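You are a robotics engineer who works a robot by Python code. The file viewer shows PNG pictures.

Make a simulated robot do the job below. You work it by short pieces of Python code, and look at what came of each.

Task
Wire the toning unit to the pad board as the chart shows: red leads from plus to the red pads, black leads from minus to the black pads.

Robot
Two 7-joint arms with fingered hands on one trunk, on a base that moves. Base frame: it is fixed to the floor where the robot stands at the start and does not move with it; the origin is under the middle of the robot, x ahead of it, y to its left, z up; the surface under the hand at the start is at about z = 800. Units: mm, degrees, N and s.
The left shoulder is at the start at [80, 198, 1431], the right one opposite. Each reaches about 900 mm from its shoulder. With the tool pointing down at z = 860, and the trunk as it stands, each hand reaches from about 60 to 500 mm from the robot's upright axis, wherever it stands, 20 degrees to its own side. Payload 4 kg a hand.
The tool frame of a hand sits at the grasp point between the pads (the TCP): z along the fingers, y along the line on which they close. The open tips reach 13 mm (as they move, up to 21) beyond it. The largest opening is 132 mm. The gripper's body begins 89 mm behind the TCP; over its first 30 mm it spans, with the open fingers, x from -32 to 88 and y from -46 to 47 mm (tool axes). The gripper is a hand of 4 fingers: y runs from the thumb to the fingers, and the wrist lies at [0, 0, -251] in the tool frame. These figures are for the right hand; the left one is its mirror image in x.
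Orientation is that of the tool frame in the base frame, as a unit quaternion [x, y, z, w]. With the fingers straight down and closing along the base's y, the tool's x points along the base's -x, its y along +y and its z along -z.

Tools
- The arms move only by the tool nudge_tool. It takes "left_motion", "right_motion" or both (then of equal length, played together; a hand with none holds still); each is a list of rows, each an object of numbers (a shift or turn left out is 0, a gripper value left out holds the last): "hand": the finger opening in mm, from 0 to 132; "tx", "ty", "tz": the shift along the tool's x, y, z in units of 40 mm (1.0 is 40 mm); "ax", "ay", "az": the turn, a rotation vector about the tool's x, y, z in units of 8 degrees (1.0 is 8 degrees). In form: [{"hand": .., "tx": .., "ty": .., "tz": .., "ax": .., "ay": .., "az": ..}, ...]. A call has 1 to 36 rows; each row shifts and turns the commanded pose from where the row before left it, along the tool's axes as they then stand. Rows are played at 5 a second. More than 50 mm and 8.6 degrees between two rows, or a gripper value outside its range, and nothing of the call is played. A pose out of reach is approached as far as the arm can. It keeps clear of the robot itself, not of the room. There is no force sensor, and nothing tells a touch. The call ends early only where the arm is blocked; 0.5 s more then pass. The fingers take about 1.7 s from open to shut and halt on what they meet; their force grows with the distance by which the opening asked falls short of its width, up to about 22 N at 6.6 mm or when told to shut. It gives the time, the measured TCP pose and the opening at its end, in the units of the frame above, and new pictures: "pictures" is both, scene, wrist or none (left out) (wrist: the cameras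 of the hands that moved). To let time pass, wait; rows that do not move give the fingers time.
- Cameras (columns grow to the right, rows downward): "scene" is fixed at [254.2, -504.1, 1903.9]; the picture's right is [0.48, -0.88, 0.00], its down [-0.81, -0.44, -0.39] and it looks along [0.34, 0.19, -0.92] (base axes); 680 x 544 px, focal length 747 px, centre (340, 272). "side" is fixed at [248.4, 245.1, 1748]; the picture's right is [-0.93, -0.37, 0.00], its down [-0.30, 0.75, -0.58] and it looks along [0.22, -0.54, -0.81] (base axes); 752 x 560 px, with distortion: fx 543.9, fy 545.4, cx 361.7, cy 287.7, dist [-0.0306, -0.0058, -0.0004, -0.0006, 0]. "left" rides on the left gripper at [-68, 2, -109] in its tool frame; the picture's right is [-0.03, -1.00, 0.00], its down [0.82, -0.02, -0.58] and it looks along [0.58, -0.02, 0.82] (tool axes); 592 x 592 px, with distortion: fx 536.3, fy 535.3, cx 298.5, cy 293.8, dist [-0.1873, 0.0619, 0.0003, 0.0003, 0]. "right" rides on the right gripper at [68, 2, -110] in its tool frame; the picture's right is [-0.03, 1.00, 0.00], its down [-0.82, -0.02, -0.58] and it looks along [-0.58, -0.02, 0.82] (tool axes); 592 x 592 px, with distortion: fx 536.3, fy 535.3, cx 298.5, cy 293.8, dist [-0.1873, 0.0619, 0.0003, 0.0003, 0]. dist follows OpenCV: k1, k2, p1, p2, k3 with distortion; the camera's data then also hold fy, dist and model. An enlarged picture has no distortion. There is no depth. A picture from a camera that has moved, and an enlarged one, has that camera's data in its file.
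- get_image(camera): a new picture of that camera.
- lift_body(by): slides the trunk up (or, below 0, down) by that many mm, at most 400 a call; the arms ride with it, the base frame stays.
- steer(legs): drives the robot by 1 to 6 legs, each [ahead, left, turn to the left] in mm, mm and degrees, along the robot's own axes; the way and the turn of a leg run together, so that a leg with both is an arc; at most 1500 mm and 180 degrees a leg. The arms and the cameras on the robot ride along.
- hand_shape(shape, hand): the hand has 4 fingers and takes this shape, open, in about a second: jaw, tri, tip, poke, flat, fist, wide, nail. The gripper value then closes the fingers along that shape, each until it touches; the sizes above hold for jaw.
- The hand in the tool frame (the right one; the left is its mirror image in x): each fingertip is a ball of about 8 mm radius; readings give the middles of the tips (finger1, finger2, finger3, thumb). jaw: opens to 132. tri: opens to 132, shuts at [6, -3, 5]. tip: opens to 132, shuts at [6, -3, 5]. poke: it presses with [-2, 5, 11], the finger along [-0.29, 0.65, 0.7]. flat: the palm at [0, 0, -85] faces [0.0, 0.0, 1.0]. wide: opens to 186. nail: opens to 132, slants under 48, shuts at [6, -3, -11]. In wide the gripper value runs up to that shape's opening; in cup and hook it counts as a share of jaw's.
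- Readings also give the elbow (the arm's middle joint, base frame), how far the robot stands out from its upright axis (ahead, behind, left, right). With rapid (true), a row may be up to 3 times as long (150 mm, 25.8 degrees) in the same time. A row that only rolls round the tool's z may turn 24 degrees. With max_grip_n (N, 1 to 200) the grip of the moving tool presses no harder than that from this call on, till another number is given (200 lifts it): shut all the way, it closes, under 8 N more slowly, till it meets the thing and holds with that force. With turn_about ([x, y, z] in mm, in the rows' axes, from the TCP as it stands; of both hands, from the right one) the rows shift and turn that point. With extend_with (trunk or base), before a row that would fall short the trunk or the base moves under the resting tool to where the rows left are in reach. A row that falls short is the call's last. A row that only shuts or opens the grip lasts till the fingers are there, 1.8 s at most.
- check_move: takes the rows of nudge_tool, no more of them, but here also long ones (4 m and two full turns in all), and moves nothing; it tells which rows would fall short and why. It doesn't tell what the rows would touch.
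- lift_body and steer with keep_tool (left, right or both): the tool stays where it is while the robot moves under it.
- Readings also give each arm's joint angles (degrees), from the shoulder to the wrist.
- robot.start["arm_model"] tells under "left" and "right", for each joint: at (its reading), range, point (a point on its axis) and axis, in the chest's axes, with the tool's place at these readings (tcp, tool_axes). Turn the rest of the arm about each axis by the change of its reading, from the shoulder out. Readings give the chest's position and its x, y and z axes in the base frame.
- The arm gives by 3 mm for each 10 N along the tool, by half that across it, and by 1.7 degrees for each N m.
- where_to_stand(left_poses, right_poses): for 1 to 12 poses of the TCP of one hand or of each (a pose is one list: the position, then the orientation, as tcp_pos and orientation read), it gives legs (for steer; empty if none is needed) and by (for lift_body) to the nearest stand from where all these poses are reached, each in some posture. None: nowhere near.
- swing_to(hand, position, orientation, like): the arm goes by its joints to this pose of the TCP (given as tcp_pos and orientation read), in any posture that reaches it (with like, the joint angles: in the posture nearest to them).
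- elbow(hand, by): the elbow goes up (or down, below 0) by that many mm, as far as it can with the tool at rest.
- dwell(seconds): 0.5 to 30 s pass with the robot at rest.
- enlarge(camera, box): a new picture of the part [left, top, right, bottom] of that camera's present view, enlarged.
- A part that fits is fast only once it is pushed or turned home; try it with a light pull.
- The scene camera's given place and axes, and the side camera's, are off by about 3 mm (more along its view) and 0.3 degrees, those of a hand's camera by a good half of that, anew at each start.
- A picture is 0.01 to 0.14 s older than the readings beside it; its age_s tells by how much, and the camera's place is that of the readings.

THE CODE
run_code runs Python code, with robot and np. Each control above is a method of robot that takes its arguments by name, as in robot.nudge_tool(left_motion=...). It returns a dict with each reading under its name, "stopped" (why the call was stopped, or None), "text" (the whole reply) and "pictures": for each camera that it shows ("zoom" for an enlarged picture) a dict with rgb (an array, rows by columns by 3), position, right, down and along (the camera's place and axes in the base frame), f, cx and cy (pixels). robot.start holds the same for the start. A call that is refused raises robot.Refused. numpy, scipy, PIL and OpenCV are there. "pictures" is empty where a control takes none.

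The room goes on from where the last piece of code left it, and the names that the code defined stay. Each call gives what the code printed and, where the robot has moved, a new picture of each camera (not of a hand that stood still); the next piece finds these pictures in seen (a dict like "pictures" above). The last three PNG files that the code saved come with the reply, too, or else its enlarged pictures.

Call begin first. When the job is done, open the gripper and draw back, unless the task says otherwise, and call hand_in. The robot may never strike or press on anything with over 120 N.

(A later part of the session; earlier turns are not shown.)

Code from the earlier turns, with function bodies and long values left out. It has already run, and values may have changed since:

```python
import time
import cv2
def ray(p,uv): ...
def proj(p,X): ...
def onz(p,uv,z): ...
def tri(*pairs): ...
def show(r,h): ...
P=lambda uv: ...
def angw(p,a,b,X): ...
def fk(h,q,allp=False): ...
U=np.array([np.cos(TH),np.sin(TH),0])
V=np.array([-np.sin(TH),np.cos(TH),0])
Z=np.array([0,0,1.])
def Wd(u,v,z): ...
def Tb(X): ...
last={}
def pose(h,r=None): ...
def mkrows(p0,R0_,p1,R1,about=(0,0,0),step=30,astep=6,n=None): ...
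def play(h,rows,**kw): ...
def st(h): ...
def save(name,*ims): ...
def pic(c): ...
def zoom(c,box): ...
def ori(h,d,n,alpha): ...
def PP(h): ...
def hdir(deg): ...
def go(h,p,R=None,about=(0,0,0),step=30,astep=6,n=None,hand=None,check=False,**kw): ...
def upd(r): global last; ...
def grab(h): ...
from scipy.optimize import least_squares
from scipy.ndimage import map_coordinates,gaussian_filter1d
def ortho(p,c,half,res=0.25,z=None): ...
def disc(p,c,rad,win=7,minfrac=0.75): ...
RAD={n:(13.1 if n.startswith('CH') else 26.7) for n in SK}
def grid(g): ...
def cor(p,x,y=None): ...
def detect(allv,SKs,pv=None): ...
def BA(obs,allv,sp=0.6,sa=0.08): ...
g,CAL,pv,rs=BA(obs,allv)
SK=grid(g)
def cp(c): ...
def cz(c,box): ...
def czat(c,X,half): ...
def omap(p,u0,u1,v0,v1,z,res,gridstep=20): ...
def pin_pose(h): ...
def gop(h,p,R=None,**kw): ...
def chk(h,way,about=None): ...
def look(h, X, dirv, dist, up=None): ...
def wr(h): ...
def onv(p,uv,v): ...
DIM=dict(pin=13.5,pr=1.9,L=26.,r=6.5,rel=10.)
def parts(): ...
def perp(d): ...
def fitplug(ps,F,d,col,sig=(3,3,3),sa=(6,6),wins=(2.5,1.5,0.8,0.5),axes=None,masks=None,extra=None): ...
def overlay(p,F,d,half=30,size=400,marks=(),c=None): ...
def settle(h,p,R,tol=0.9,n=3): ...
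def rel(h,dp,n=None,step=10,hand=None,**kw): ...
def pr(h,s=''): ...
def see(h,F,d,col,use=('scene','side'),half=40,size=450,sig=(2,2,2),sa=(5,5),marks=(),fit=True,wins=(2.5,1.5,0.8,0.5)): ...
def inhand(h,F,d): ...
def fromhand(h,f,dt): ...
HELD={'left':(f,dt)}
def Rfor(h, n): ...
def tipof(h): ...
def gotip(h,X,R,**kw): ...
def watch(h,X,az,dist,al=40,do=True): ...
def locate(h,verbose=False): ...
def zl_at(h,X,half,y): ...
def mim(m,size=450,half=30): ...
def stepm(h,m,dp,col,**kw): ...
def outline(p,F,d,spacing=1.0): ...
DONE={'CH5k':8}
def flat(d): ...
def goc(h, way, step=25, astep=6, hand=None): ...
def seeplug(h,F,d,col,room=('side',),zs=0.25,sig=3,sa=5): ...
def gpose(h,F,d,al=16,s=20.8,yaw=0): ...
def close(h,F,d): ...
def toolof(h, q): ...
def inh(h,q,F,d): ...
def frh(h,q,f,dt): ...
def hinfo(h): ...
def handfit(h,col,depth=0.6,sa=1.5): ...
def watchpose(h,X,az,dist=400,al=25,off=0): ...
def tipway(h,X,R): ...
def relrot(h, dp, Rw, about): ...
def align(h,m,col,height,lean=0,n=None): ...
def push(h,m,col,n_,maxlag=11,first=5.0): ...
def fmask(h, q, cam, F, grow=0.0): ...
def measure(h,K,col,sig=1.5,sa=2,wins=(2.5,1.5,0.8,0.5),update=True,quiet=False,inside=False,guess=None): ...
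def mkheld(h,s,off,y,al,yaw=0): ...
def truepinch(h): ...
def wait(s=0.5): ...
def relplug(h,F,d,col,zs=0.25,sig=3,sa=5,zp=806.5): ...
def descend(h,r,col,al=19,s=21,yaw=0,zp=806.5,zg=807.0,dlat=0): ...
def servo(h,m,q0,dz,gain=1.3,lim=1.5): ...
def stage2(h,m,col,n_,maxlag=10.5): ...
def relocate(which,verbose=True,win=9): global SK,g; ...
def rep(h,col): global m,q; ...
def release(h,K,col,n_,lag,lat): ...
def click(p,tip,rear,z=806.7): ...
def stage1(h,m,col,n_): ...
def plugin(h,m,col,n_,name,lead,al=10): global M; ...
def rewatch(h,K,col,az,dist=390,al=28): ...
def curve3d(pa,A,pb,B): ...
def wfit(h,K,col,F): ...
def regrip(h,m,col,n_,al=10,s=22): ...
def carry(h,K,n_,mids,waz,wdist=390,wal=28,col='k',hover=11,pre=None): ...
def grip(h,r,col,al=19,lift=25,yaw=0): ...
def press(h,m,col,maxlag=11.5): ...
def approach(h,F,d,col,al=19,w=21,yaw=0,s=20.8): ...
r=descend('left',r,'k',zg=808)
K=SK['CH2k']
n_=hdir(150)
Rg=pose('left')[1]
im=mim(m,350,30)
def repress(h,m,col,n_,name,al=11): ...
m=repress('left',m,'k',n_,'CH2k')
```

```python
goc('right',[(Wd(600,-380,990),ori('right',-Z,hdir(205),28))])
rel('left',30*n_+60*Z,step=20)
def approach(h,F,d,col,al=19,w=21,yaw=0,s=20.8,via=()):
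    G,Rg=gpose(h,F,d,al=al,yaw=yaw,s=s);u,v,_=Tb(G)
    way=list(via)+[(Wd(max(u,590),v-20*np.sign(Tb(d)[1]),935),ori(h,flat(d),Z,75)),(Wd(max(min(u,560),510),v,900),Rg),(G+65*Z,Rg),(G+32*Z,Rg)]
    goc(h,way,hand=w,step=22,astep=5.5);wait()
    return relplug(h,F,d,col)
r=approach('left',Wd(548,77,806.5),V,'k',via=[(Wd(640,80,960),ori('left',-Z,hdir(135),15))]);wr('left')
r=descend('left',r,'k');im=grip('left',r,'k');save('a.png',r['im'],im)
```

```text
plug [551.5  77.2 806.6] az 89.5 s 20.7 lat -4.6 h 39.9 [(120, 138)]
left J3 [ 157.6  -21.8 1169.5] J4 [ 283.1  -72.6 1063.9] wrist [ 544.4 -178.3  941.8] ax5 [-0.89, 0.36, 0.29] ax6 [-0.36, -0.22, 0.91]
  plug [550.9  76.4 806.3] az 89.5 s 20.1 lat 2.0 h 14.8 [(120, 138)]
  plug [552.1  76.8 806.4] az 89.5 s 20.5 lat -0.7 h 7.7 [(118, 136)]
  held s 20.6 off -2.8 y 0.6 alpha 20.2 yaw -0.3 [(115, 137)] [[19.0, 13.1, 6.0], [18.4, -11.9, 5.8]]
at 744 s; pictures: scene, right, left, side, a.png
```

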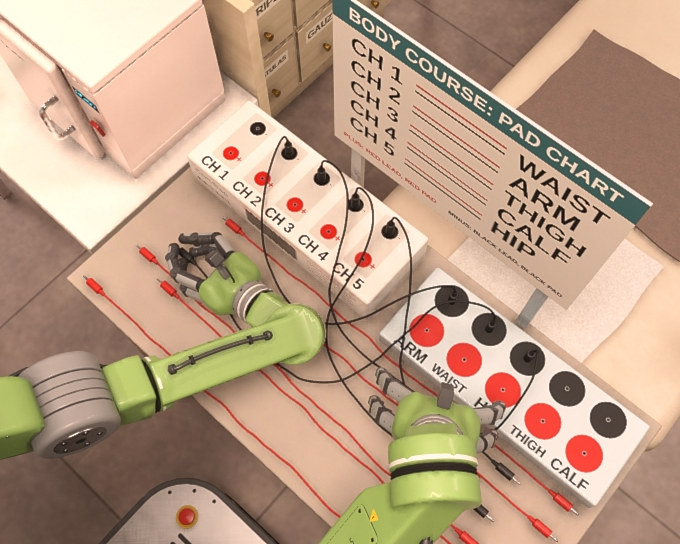

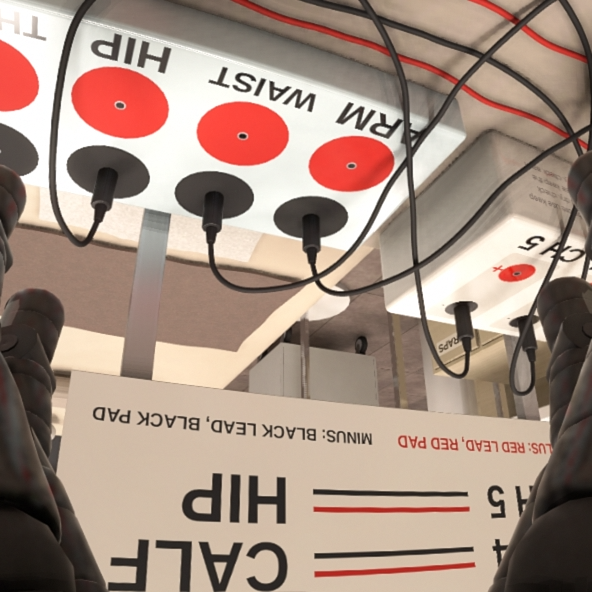

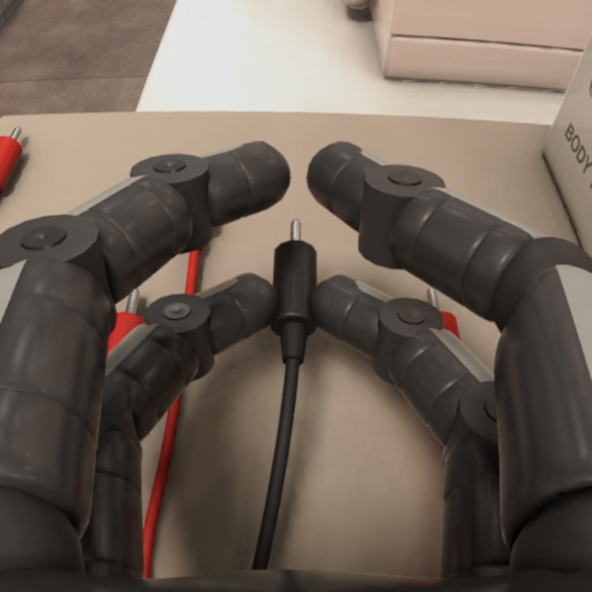

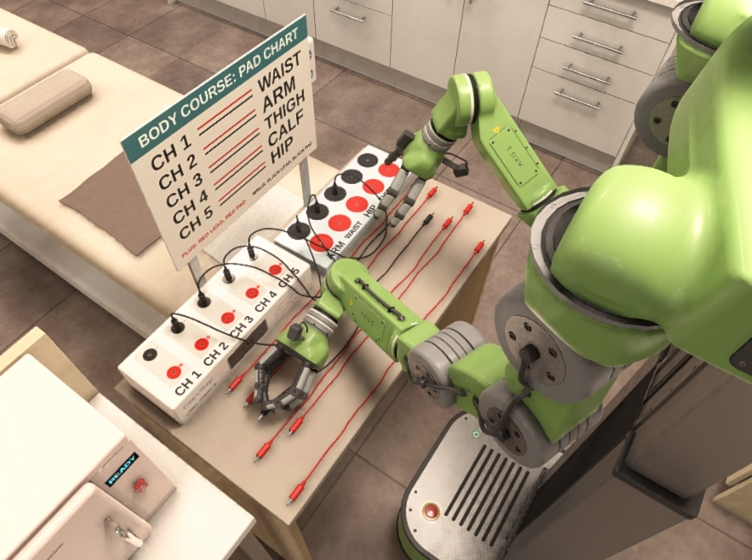

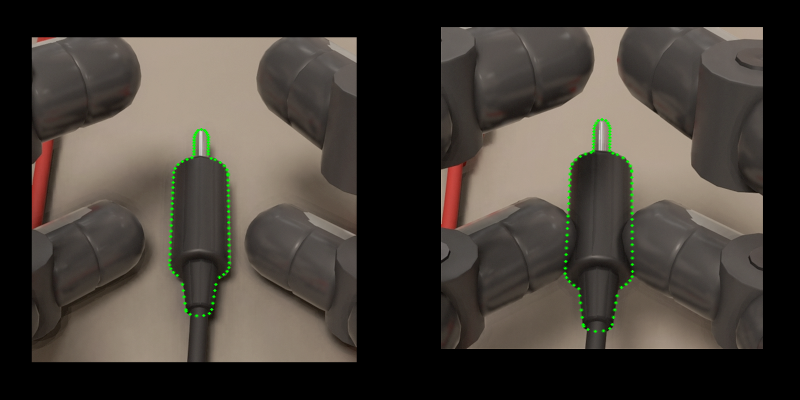

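```python
K=SK['CH1k'];n_=hdir(155)
m=carry('left',K,n_,[(Wd(630,70,945),Rfor('left',hdir(125)))],218,wdist=450,wal=28)
save('a.png',mim(m,400,30))
```

```text
tip [ 0.8  1.  10.6] tilt [-0.6 -0.1] [(97, 136), (69, 144)] discs 1 8 | byhand [ 0.8  1.  10.6] s 20.8 off -4.4 y 0.5 alpha 20.7 yaw 0.0
at 757 s; pictures: scene, right, left, side, a.png
```

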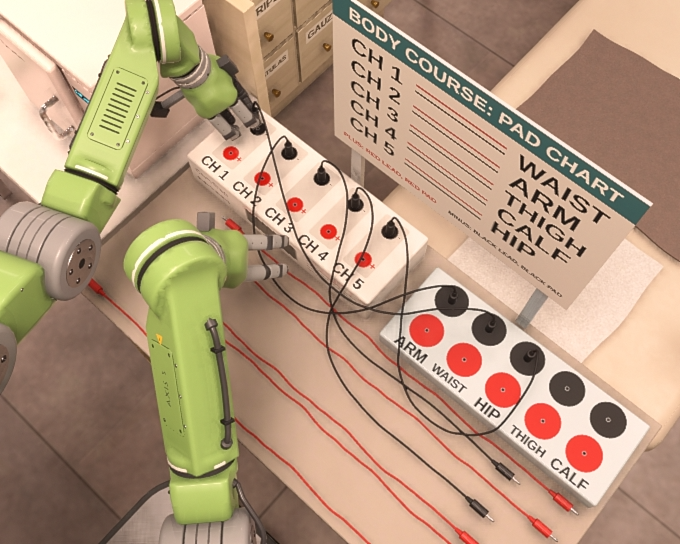

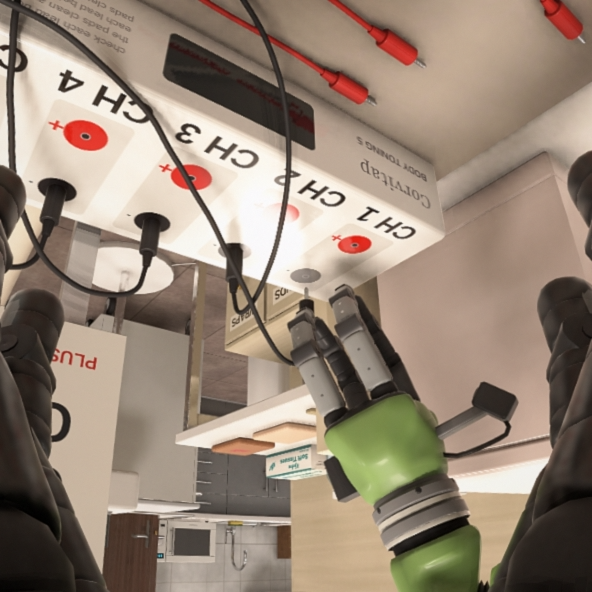

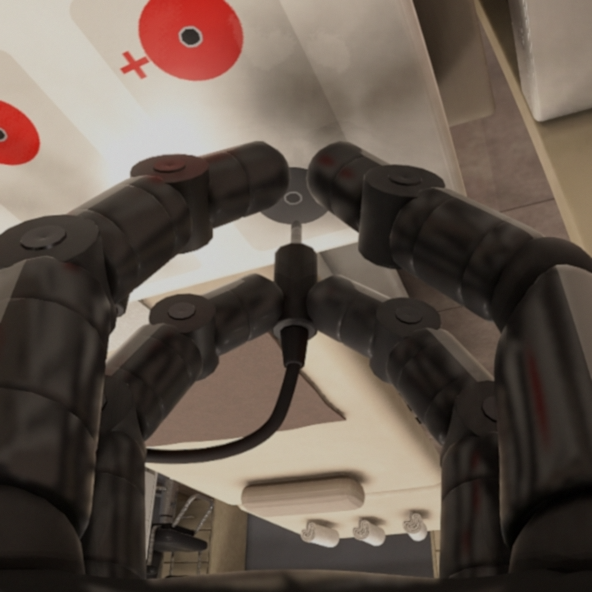

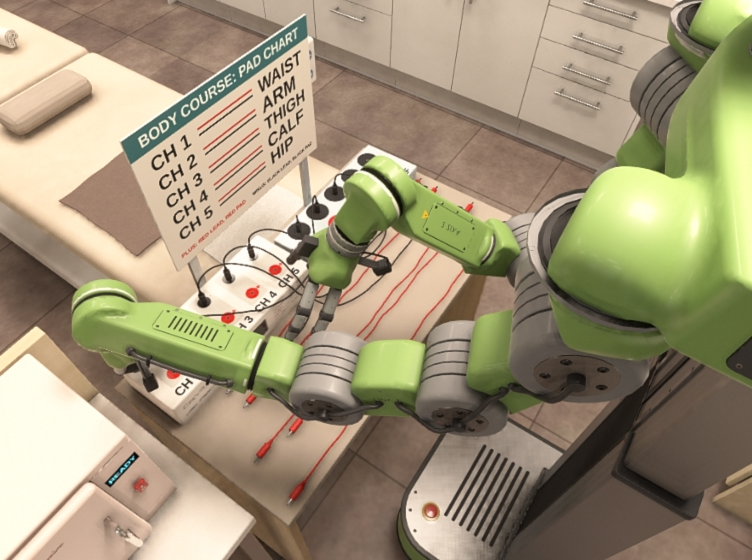

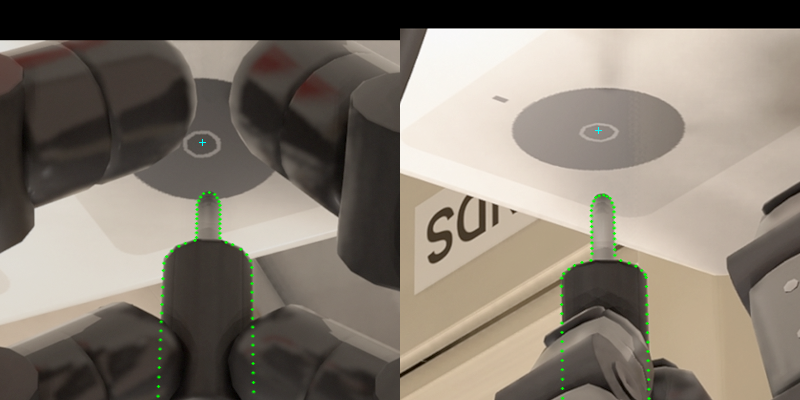

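```python
locate_old=locate
def edges(p,n,win):
    c=SK[n];dd=c-p['position']
    if dd@p['along']<30 or dd@p['along']/np.linalg.norm(dd)<0.72: return None
    an=np.linspace(0,2*np.pi,60,endpoint=False);D=np.cos(an)[:,None]*U+np.sin(an)[:,None]*V
    rs=np.arange(RAD[n]-win-1.5,RAD[n]+win+1.5,0.1);uv=proj(p,c+D[:,None,:]*rs[None,:,None])
    ok=((uv[...,0]>1)&(uv[...,0]<590)&(uv[...,1]>1)&(uv[...,1]<590)).all(1)
    if ok.sum()<10: return None
    im=p['rgb'];gch=map_coordinates(im[...,1].astype(float),[uv[...,1],uv[...,0]],order=1);rch=map_coordinates(im[...,0].astype(float),[uv[...,1],uv[...,0]],order=1)
    gr=gaussian_filter1d(gch,3,axis=1,order=1);k=gr[:,15:-15].argmax(1)+15;i=np.arange(len(k))
    ok&=(gr[i,k]>0.8)&(k>15)&(k<len(rs)-16)
    gi,go_=gch[i,k-12],gch[i,k+12];ri,ro=rch[i,k-12],rch[i,k+12]
    ok&=(go_-gi>25)&(ro-go_<45)
    if n[-1]=='r': ok&=(ri-gi>40)
    if ok.sum()<10: return None
    a,b,c_=gr[i,k-1],gr[i,k],gr[i,k+1];sub=np.clip(0.5*(a-c_)/(a-2*b+c_-1e-9),-.5,.5)
    return proj(p,c+D[ok]*(rs[k]+0.1*sub)[ok,None])
def backz(p,uv,z):
    K_=np.array([[p['f'],0,p['cx']],[0,p['fy'],p['cy']],[0,0,1]])
    return cv2.undistortPointsIter(uv.reshape(-1,1,2),K_,np.array(p['dist'],float),None,None,(3,50,1e-8)).reshape(-1,2)
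def locate(h,verbose=False):
    raw=pic(h);y=np.zeros(6);used=[]
    own=np.zeros((592,592),np.uint8)
    for it,(win,sc_) in enumerate(((3.0,0.6),(1.2,0.2),(0.7,0.12))):
        q=cor(raw,CAL[h],y);N=[];C=[];Rr=[];ids=[]
        for j,n in enumerate(SK):
            e=edges(q,n,win)
            if e is not None: N.append(backz(q,e,0));C.append(np.tile(SK[n],(len(e),1)));Rr+= [RAD[n]]*len(e);ids+=[n]*len(e)
        if not N: return y,[]
        N=np.vstack(N);C=np.vstack(C);Rr=np.array(Rr);ids=np.array(ids)
        def rad(y):
            q=cor(raw,CAL[h],y);d=N[:,:1]*q['right']+N[:,1:]*q['down']+q['along']
            X=q['position']+d*((C[:,2]-q['position'][2])/d[:,2])[:,None]
            return np.linalg.norm((X-C)[:,:2],axis=1)-Rr
        def res(y):
            r=rad(y)/sc_;return np.r_[0.6*np.sign(r)*np.sqrt(np.log1p(r*r)),y/np.array([.8]*3+[.08]*3)]
        y=least_squares(res,y).x
    r=rad(y);used=[n for n in SK if ((ids==n)&(abs(r)<0.25)).sum()>=12]
    if verbose: print({n:(int((ids==n).sum()),round(float(np.median(r[ids==n])),2)) for n in used})
    return y,used
RAD={n:(13.03 if n.startswith('CH') else 26.6) for n in SK}
for h in ('right','left'):
    for i in range(2):
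        t=time.time();y,u=locate(h,True);print(h,y.round(2).tolist(),Tb(cor(pic(h),CAL[h],y)['position']).round(2).tolist(),round(time.time()-t,2))
    y,u=locate_old(h);print('old',y.round(2).tolist(),u)
```

```text
{'CH1r': (44, -0.03), 'CH1k': (56, 0.02), 'CH2r': (15, 0.04), 'CH2k': (30, -0.22), 'CH3r': (52, -0.02), 'CH3k': (50, 0.03), 'CH4r': (58, -0.06), 'CH4k': (50, -0.07)}
right [0.51, -0.01, -0.79, 0.11, 0.07, 0.05] [460.74, -128.86, 1094.25] 3.11
{'CH1r': (32, -0.03), 'CH1k': (56, 0.1), 'CH2r': (17, 0.07), 'CH2k': (36, -0.07), 'CH3r': (48, -0.01), 'CH3k': (50, 0.04), 'CH4r': (58, -0.07), 'CH4k': (50, -0.08)}
right [0.38, -0.12, -0.78, 0.1, 0.08, 0.05] [460.79, -128.98, 1094.14] 3.1
old [0.48, -0.53, -0.77, 0.04, 0.07, 0.01] ['CH1r', 'CH1k', 'CH2r', 'CH2k', 'CH3r', 'CH3k', 'CH4r', 'CH4k']
{'CH1r': (41, 0.0), 'CH1k': (23, 0.0), 'CH2r': (28, -0.02)}
left [0.56, -0.36, 0.11, 0.0, 0.04, -0.01] [664.71, 172.63, 999.44] 2.26
{'CH1r': (41, 0.0), 'CH1k': (23, 0.01), 'CH2r': (28, -0.01)}
left [0.56, -0.36, 0.11, 0.0, 0.03, -0.01] [664.71, 172.64, 999.44] 2.47
old [0.6, -0.25, -0.02, 0.01, 0.01, 0.01] ['CH1r']
at 757 s; pictures: none, as the robot has not moved
```

```python
t0=time.time()
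m=measure('left',K,'k'); m=plugin('left',m,'k',n_,'CH1k',5,al=11); print(time.time()-t0)
```

```text
tip [ 0.8  1.  10.5] tilt [-0.6 -0.1] [(95, 136), (69, 144)] discs 3 8 | byhand [ 0.8  1.  10.5] s 20.7 off -4.3 y 0.4 alpha 20.7 yaw -0.0
  tip [ 0.  -0.7  3.2] tilt [-0.6 -0.1] [(99, 136), (72, 143)] discs 3 8 | byhand [ 0.  -0.7  3.2] s 20.7 off -4.4 y 0.5 alpha 20.8 yaw -0.0
  tip [ 0.6 -0.3  3. ] tilt [-0.5  0.3] [(96, 136), (72, 143)] discs 3 8 | byhand [ 0.6 -0.3  3. ] s 20.8 off -4.5 y 0.4 alpha 20.8 yaw -0.4
  tip [-0.5  0.2  2.7] tilt [-0.5  0.3] [(97, 136), (72, 143)] discs 4 8 | byhand [-0.5  0.2  2.7] s 20.7 off -4.4 y 0.4 alpha 20.8 yaw -0.4
  tip [-0.1  0.4  2.5] tilt [-0.6  0. ] [(96, 136), (73, 143)] discs 3 8 | byhand [-0.1  0.4  2.5] s 20.7 off -4.5 y 0.5 alpha 20.8 yaw -0.1
  s1 depth -2.4 lag 0.6 [-0.7 -0.1];  s1 depth -4.8 lag 1.2 [ 0.8 -0.4];  s1 depth -7.6 lag 1.4 [-0.2 -0.1];
  tip [-0.   0.1 -7.1] tilt [-0.3  0.6] [(69, 105), (37, 108)] discs 4 8 | byhand [-0.1 -0.2 -7.6] s 20.7 off -4.5 y 0.5 alpha 20.8 yaw -0.1
  tip [-0.3  0.2 -6.1] tilt [-5.2  3. ] [(77, 108), (63, 114)] discs 3 8 | byhand [-0.1  0.5 -8.1] s 22.0 off 0.0 y 0.0 alpha 11.0 yaw 0.0
  lag/hand/depth/tilt 2.5/-6.7/-6.1/4.7 4.4/-7.8/-6.9/3.6 5.2/-8.9/-7.8/3.4 6.5/-9.7/-8.4/3.3 7.5/-10.2/-8.6/3.7 8.5/-10.9/-9.0/3.5 9.4/-11.5/-9.5/3.6 7.3/-15.2/-13.3/3.8 8.7/-15.4/-13.3/3.6 10.1/-15.6/-13.3/3.8
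  tip [ -0.3   0.1 -13.1] tilt [-1.4  0.5] [(92, 100), (50, 102)] discs 3 8 | byhand [-20.    9.9  -5.2] s 22.0 off 0.0 y 0.0 alpha 11.0 yaw 0.0
  unit moved [0.03, -0.0, -0.01] n 25 rms 0.03
276.5437536239624
at 788 s; pictures: scene, left, side, a.png
```

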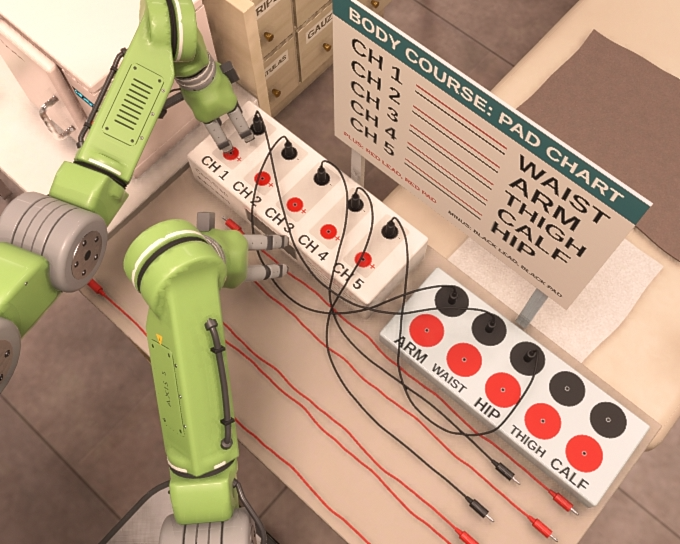

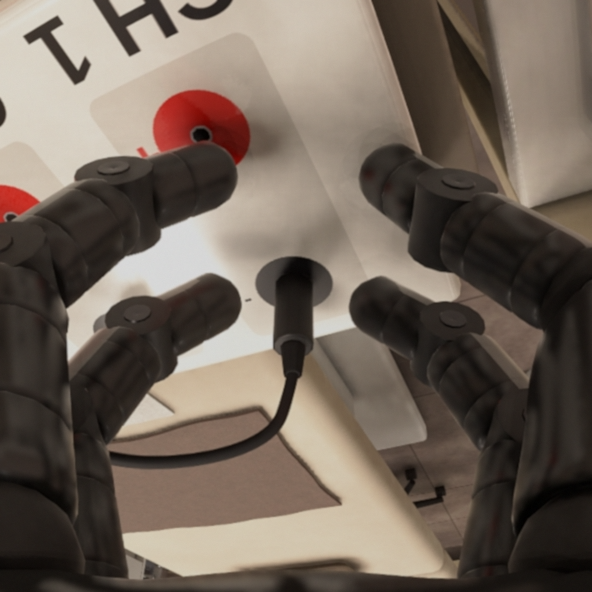

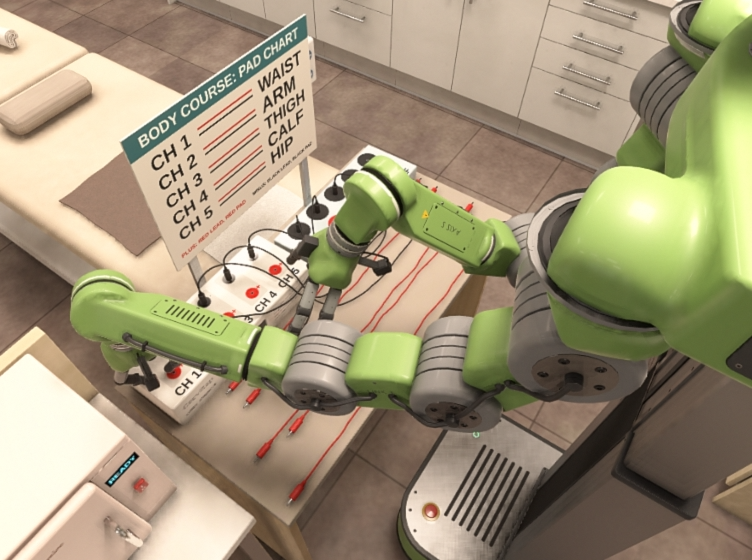

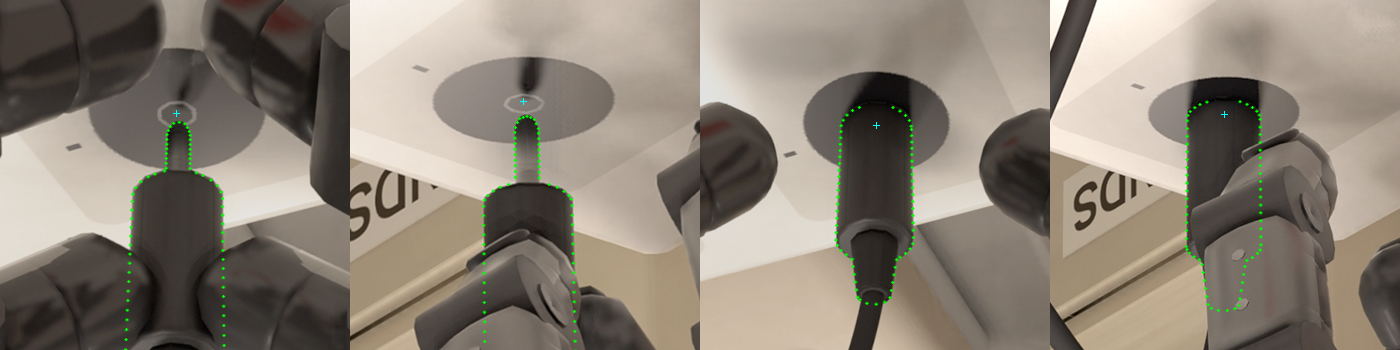

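```python
def regrip(h,m,col,n_,al=10,s=22):
    K=m['K'];play(h,[{'hand':23},{}]);gap=m['F'][2]-K[2];T=K+(gap+s)*Z;R3=ori(h,-Z,n_,al)
    relrot(h,T-truepinch(h),R3@pose(h)[1].T,PP(h));wait()
    m=measure(h,K,col,inside=True,guess=(m['F'],-Z),sa=3,quiet=True)
    off=(m['F']-m['d']*s-K)*[1,1,0]
    if np.linalg.norm(off)>2.5: off*=2.5/np.linalg.norm(off)
    T=K+off+(m['F'][2]-K[2]+s)*Z
    for i in range(2):
        e=T-truepinch(h)
        if np.linalg.norm(e)>5: raise RuntimeError('regrip off %s'%e)
        if np.linalg.norm(e)>0.6: rel(h,e,n=1);wait()
        else: break
    play(h,[{'hand':15}]);play(h,[{'hand':0},{},{}])
    HELD[h]=mkheld(h,s,0,0,al);t0=np.degrees(Tb(m['d'])[:2])
    m=measure(h,K,col,inside=True,guess=(m['F'],m['d']),wins=(1.5,0.8,0.5),quiet=True);t1=np.degrees(Tb(m['d'])[:2])
    if np.linalg.norm(t1)>1.3:
        dl=m['d']*[1,1,0]*24
        if np.linalg.norm(dl)>2:dl*=2/np.linalg.norm(dl)
        rel(h,dl,n=1);wait();m=measure(h,K,col,inside=True,guess=(m['F'],-Z),wins=(1.5,0.8,0.5),quiet=True)
    print('  regrip: tilt free',t0,'gripped',t1,'now',np.degrees(Tb(m['d'])[:2]),'depth %.1f'%m['e'][2],m['info'])
    return m
def plugin(h,m,col,n_,name,lead,al=10):
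    global M
    for i in range(5):
        m=align(h,m,col,2.5)
        if np.linalg.norm(m['e'][:2])<0.6 and m['e'][2]<3.8:break
    else: raise RuntimeError('not centred')
    im=mim(m,350,25);save('a.png',im)
    M=m=stage1(h,m,col,n_)
    M=m=regrip(h,m,col,n_,al)
    M=m=press(h,m,col)
    M=m=release(h,m['K'],col,n_,m['lag'],m['lat'])
    save('a.png',im,mim(m,350,30));relocate('unit' if name.startswith('CH') else 'board')
    DONE[name]=(lead,round(m['e'][2],1))
    return m
m=repress('left',m,'k',n_,'CH1k');save('a.png',mim(m,350,30));relocate('unit')
```

```text
regrip: tilt free [-1.3  0.4] gripped [-1.4  0.6] now [ 0.  -0.1] depth -13.6 [(73, 98), (60, 101)]
  lag/hand/depth/tilt 2.6/-14.0/-13.4/1.0 5.0/-14.5/-13.6/0.6 6.6/-15.0/-13.6/0.5 7.8/-15.3/-13.6/1.1 9.4/-15.4/-13.7/1.1
  tip [ -0.1   0.1 -13.6] tilt [-0.6  0.2] [(89, 99), (49, 100)] discs 4 7 | byhand [-19.7   9.1  -0.8] s 22.0 off 0.0 y 0.0 alpha 11.0 yaw 0.0
  unit moved [-0.02, 0.0, 0.01] n 22 rms 0.02
at 811 s; pictures: scene, left, side, a.png
```

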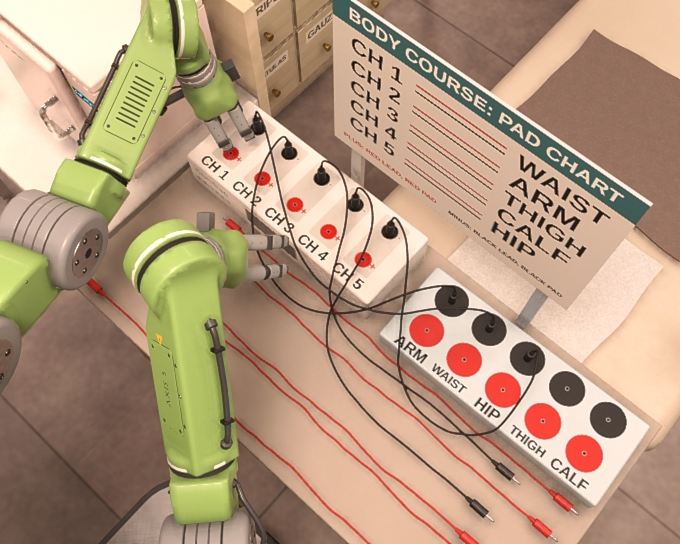

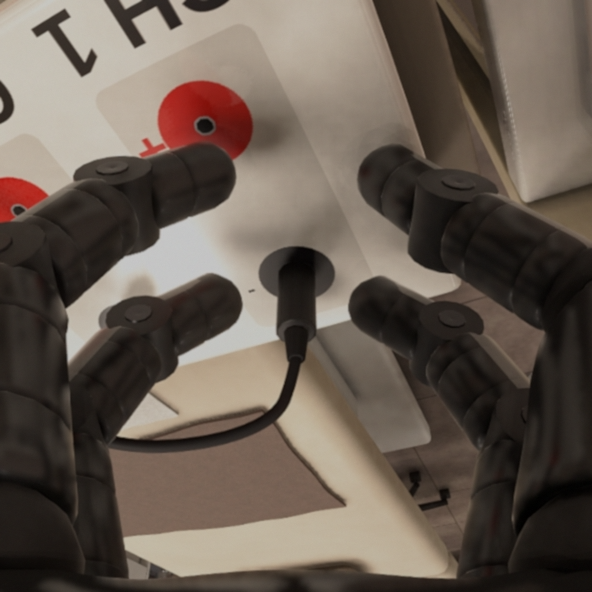

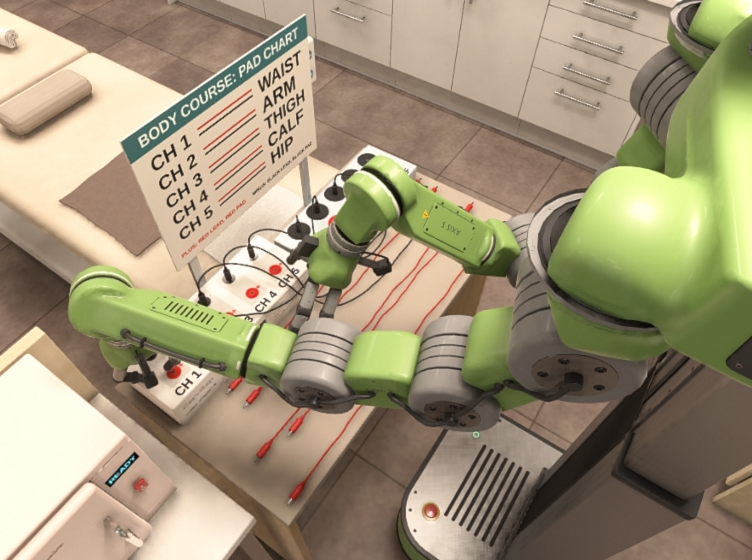

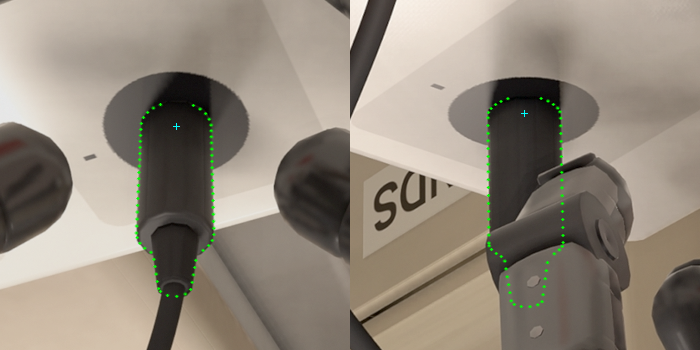

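```python
goc('right',[(Wd(600,-380,990),ori('right',-Z,hdir(205),28)),(Wd(600,-680,980),ori('right',-Z,hdir(215),22))])
rel('left',30*n_+70*Z,step=20);goc('left',[(Wd(620,40,975),ori('left',-Z,hdir(150),22))]);wait()
pa=czat('scene',Wd(640,-420,807),110)
save('a.png',omap(pa,500,800,-660,-230,806,0.45))
```

```text
at 822 s; pictures: scene, right, left, side, a.png
```

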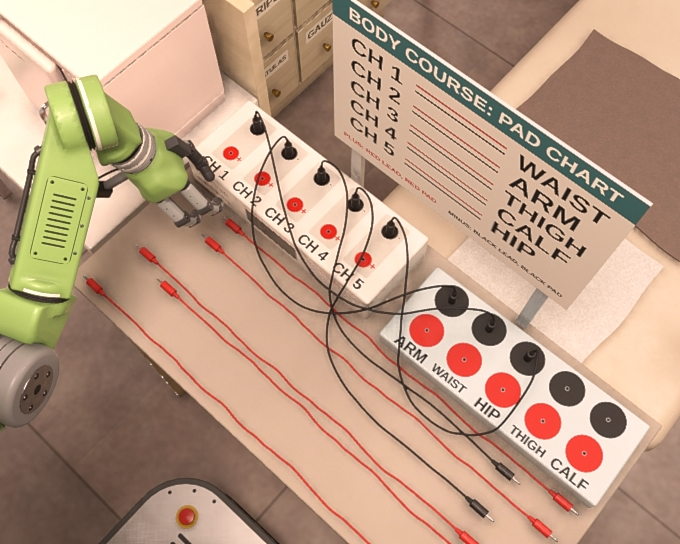

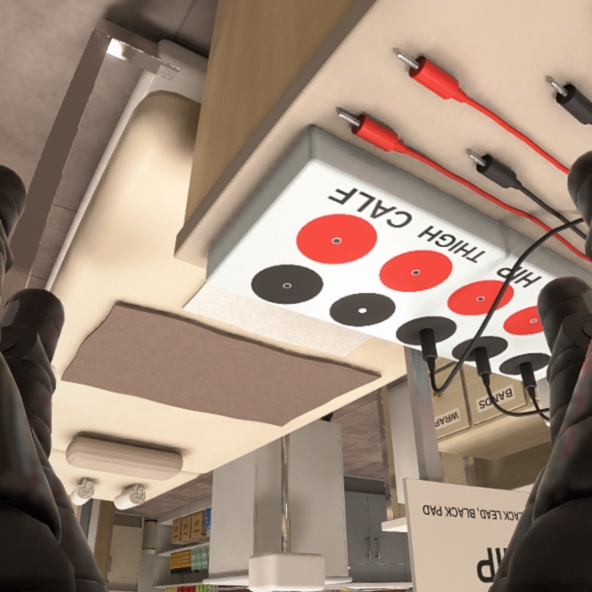

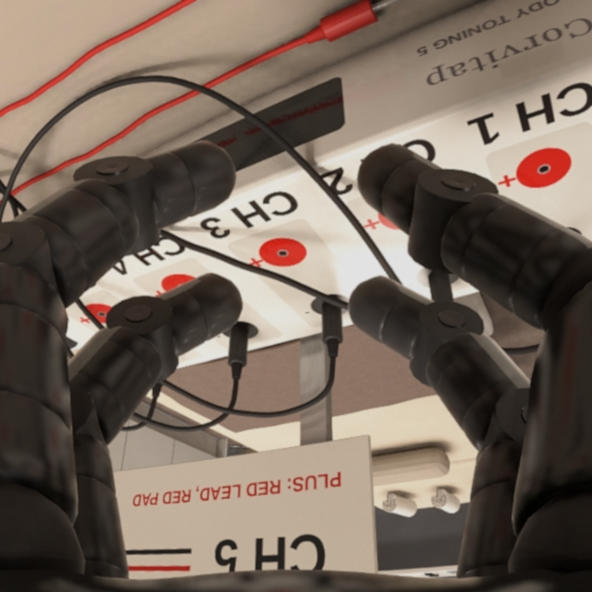

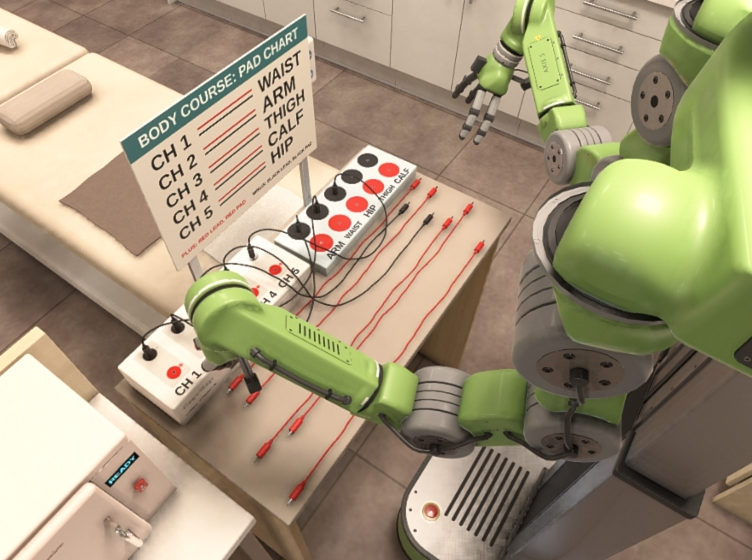

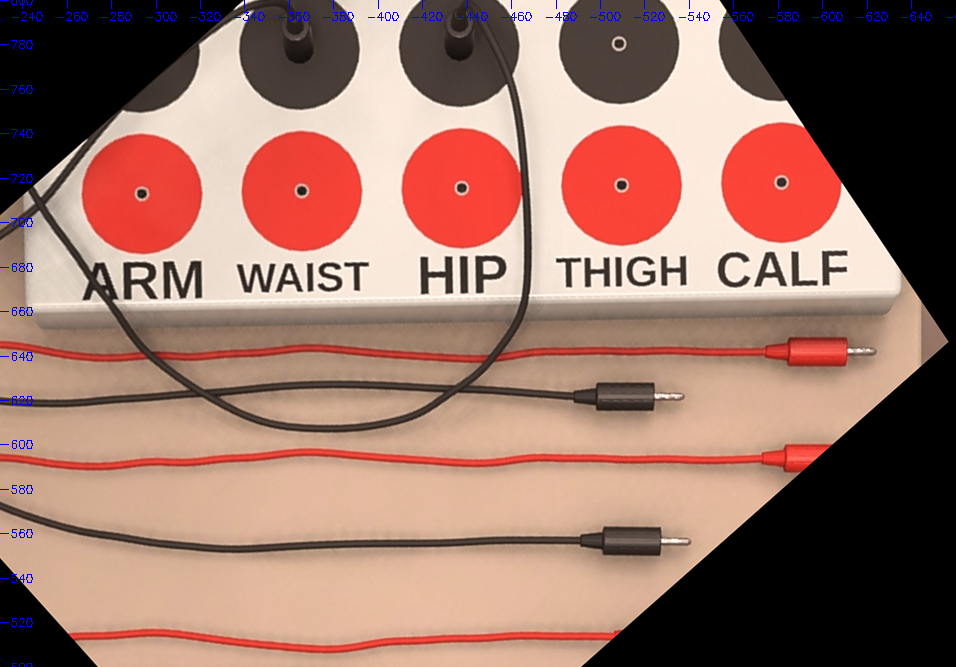

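```python
ps=cp('scene');pd=cp('side');prr=cp('right')
save('a.png',omap(ps,400,840,-680,220,806,1.0))
save('b.png',pd['rgb'])
save('c.png',prr['rgb'])
for k in SK: print(k,Tb(SK[k]).round(1))
print(DONE,DIM)
```

```text
CH1r [714.6 119.5 875.5]
CH1k [776.8 119.3 875.5]
CH2r [714.5  49.4 875.5]
CH2k [776.6  49.3 875.5]
CH3r [714.4 -20.6 875.5]
CH3k [776.5 -20.8 875.5]
CH4r [714.3 -90.7 875.5]
CH4k [776.4 -90.8 875.5]
CH5r [ 714.2 -160.7  875.5]
CH5k [ 776.3 -160.8  875.5]
ARMr [ 703.6 -297.4  834.5]
ARMk [ 765.7 -296.3  834.5]
WAISTr [ 704.9 -367.5  834.5]
WAISTk [ 767.  -366.4  834.5]
HIPr [ 706.2 -437.6  834.5]
HIPk [ 768.2 -436.4  834.5]
THIGHr [ 707.4 -507.6  834.5]
THIGHk [ 769.5 -506.5  834.5]
CALFr [ 708.7 -577.7  834.5]
CALFk [ 770.7 -576.6  834.5]
{'CH5k': (8, -13.3), 'ARMk': 9, 'WAISTk': 5, 'HIPk': (8, np.float64(-13.3)), 'CH4k': (4, np.float64(-13.5)), 'CH3k': (2, np.float64(-13.6)), 'CH2k': (9, np.float64(-13.5)), 'CH1k': (5, np.float64(-13.6))} {'pin': 13.3, 'pr': 1.7, 'L': 25.8, 'r': 6.3, 'rel': 10.0}
at 822 s; pictures: a.png, b.png, c.png
```

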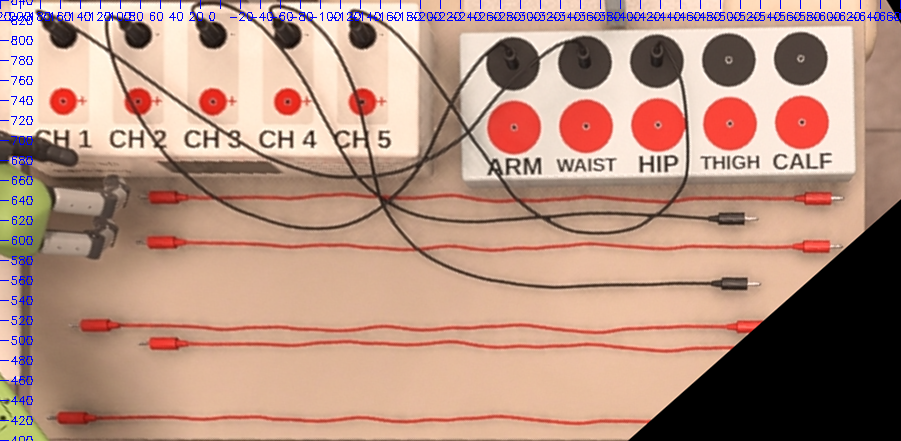

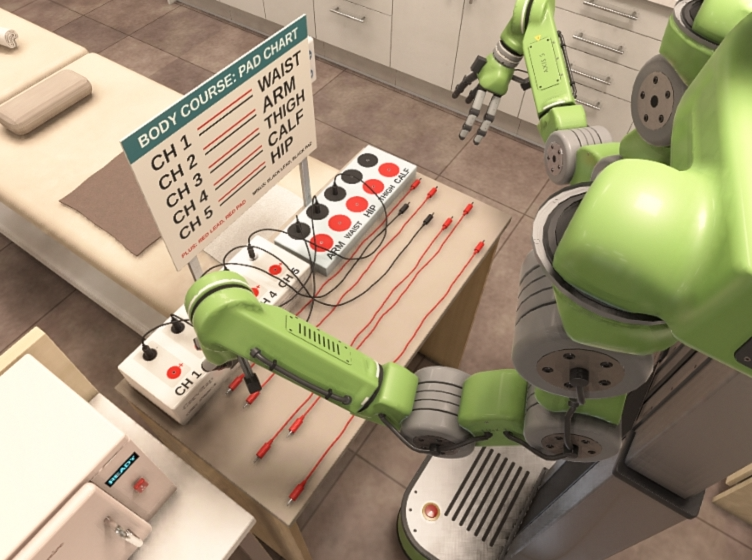

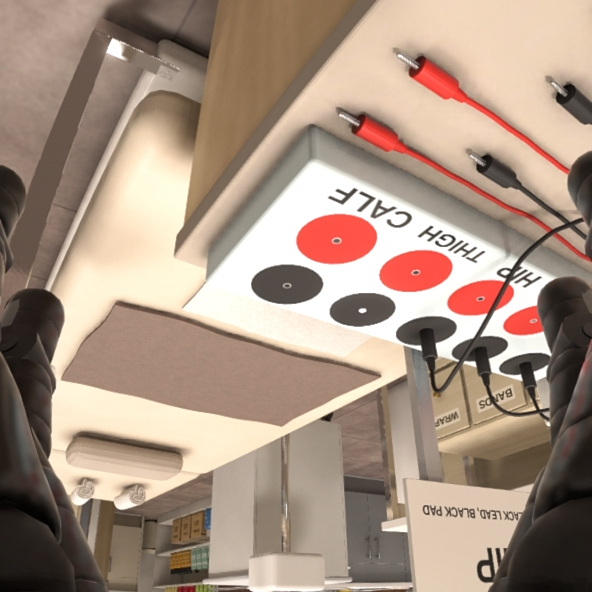

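```python
h='right'
F=Wd(621.5,-524,806.7);d=-V
G,Rg=gpose(h,F,d,al=22,yaw=25,s=18)
way=[(Wd(600,-560,960),ori(h,-V,Z,80)),(Wd(590,-520,935),ori(h,hdir(-80),Z,70)),(Wd(570,-510,905),Rg),(G+75*Z,Rg)]
chk(h,way)
goc(h,way,hand=18,step=22,astep=5.5);wait()
r=relplug(h,F,d,'k');wr(h)
save('a.png',r['im'],cp(h))
save('b.png',czat('side',G,70),czat('scene',G,90))
```

```text
11 every row is in reach
  plug [ 621.2 -522.6  806.5] az -90.2 s 19.2 lat -2.3 h 81.2 [(131, 146)]
right J3 [ 137.3 -437.9 1173.9] J4 [ 241.7 -398.7 1043.1] wrist [ 525.6 -291.3  995.3] ax5 [0.93, 0.35, -0.04] ax6 [0.49, 0.02, -0.87]
at 828 s; pictures: scene, right, side, a.png, b.png
```

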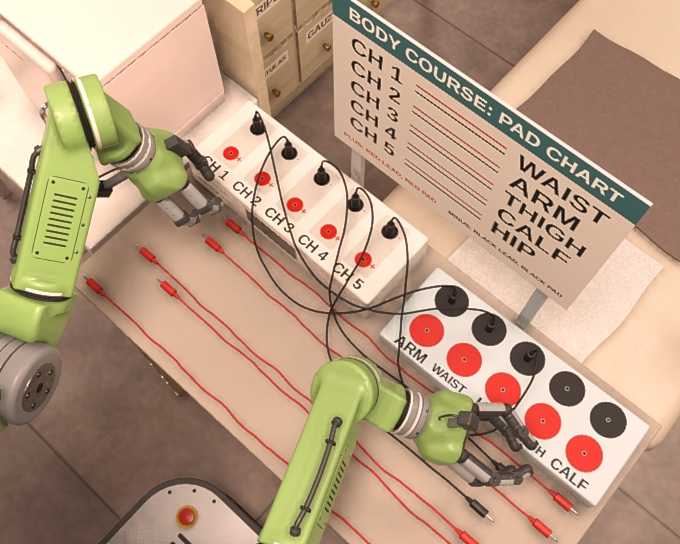

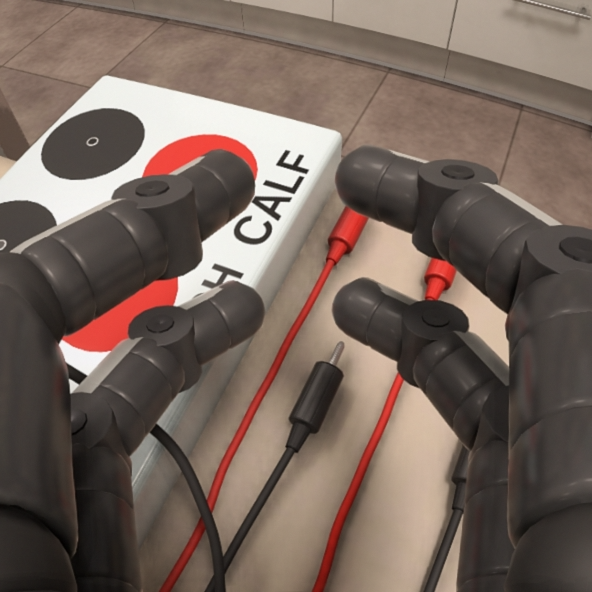

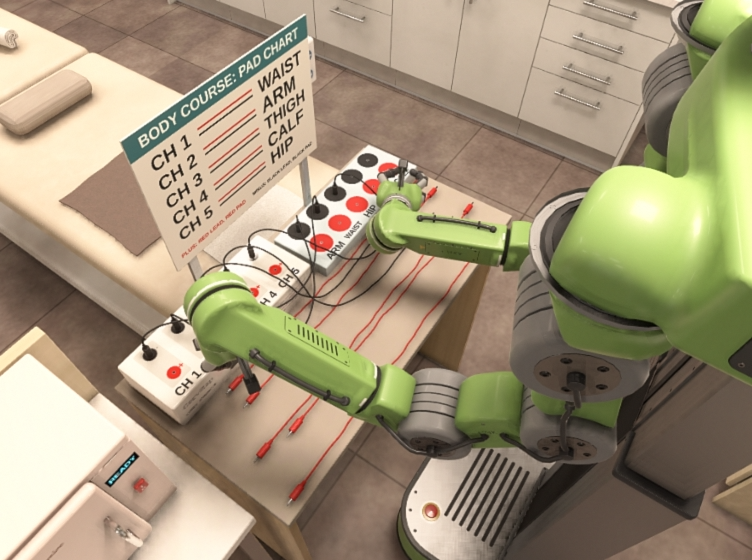

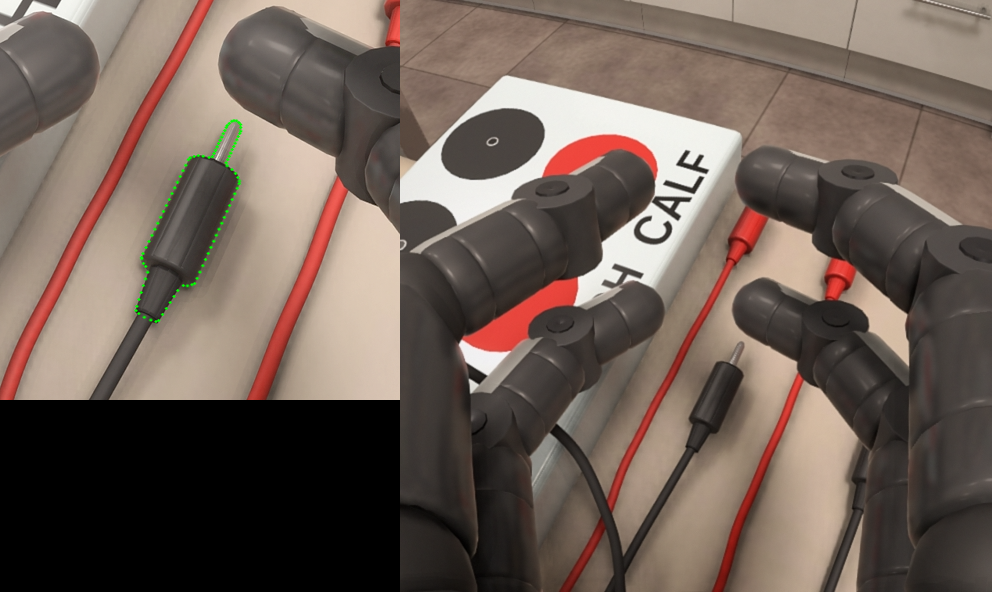

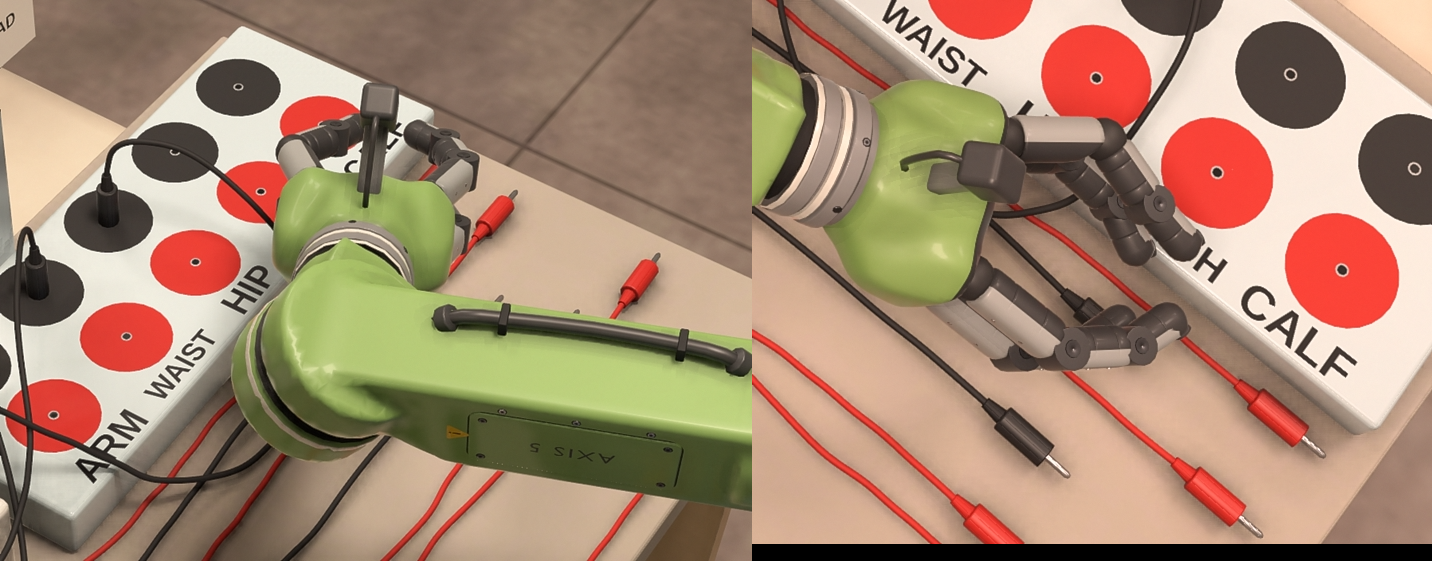

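```python
G,Rg=gpose(h,r['F'],r['d'],al=22,yaw=25,s=18)
goc(h,[(G+30*Z,Rg)],step=12);wait()
r=relplug(h,r['F'],r['d'],'k')
save('a.png',r['im'],cp(h))
save('b.png',czat('scene',G,80))
print(last['right_fingertips'])
```

```text
plug [ 620.7 -520.9  806.5] az -90.5 s 17.0 lat 1.8 h 34.4 [(89, 144)]
[[18.1, 16.9, 6.3], [-18.8, 17.0, 4.8], [-18.4, -16.8, 5.3], [18.6, -16.2, 4.7]]
at 831 s; pictures: scene, right, side, a.png, b.png
```

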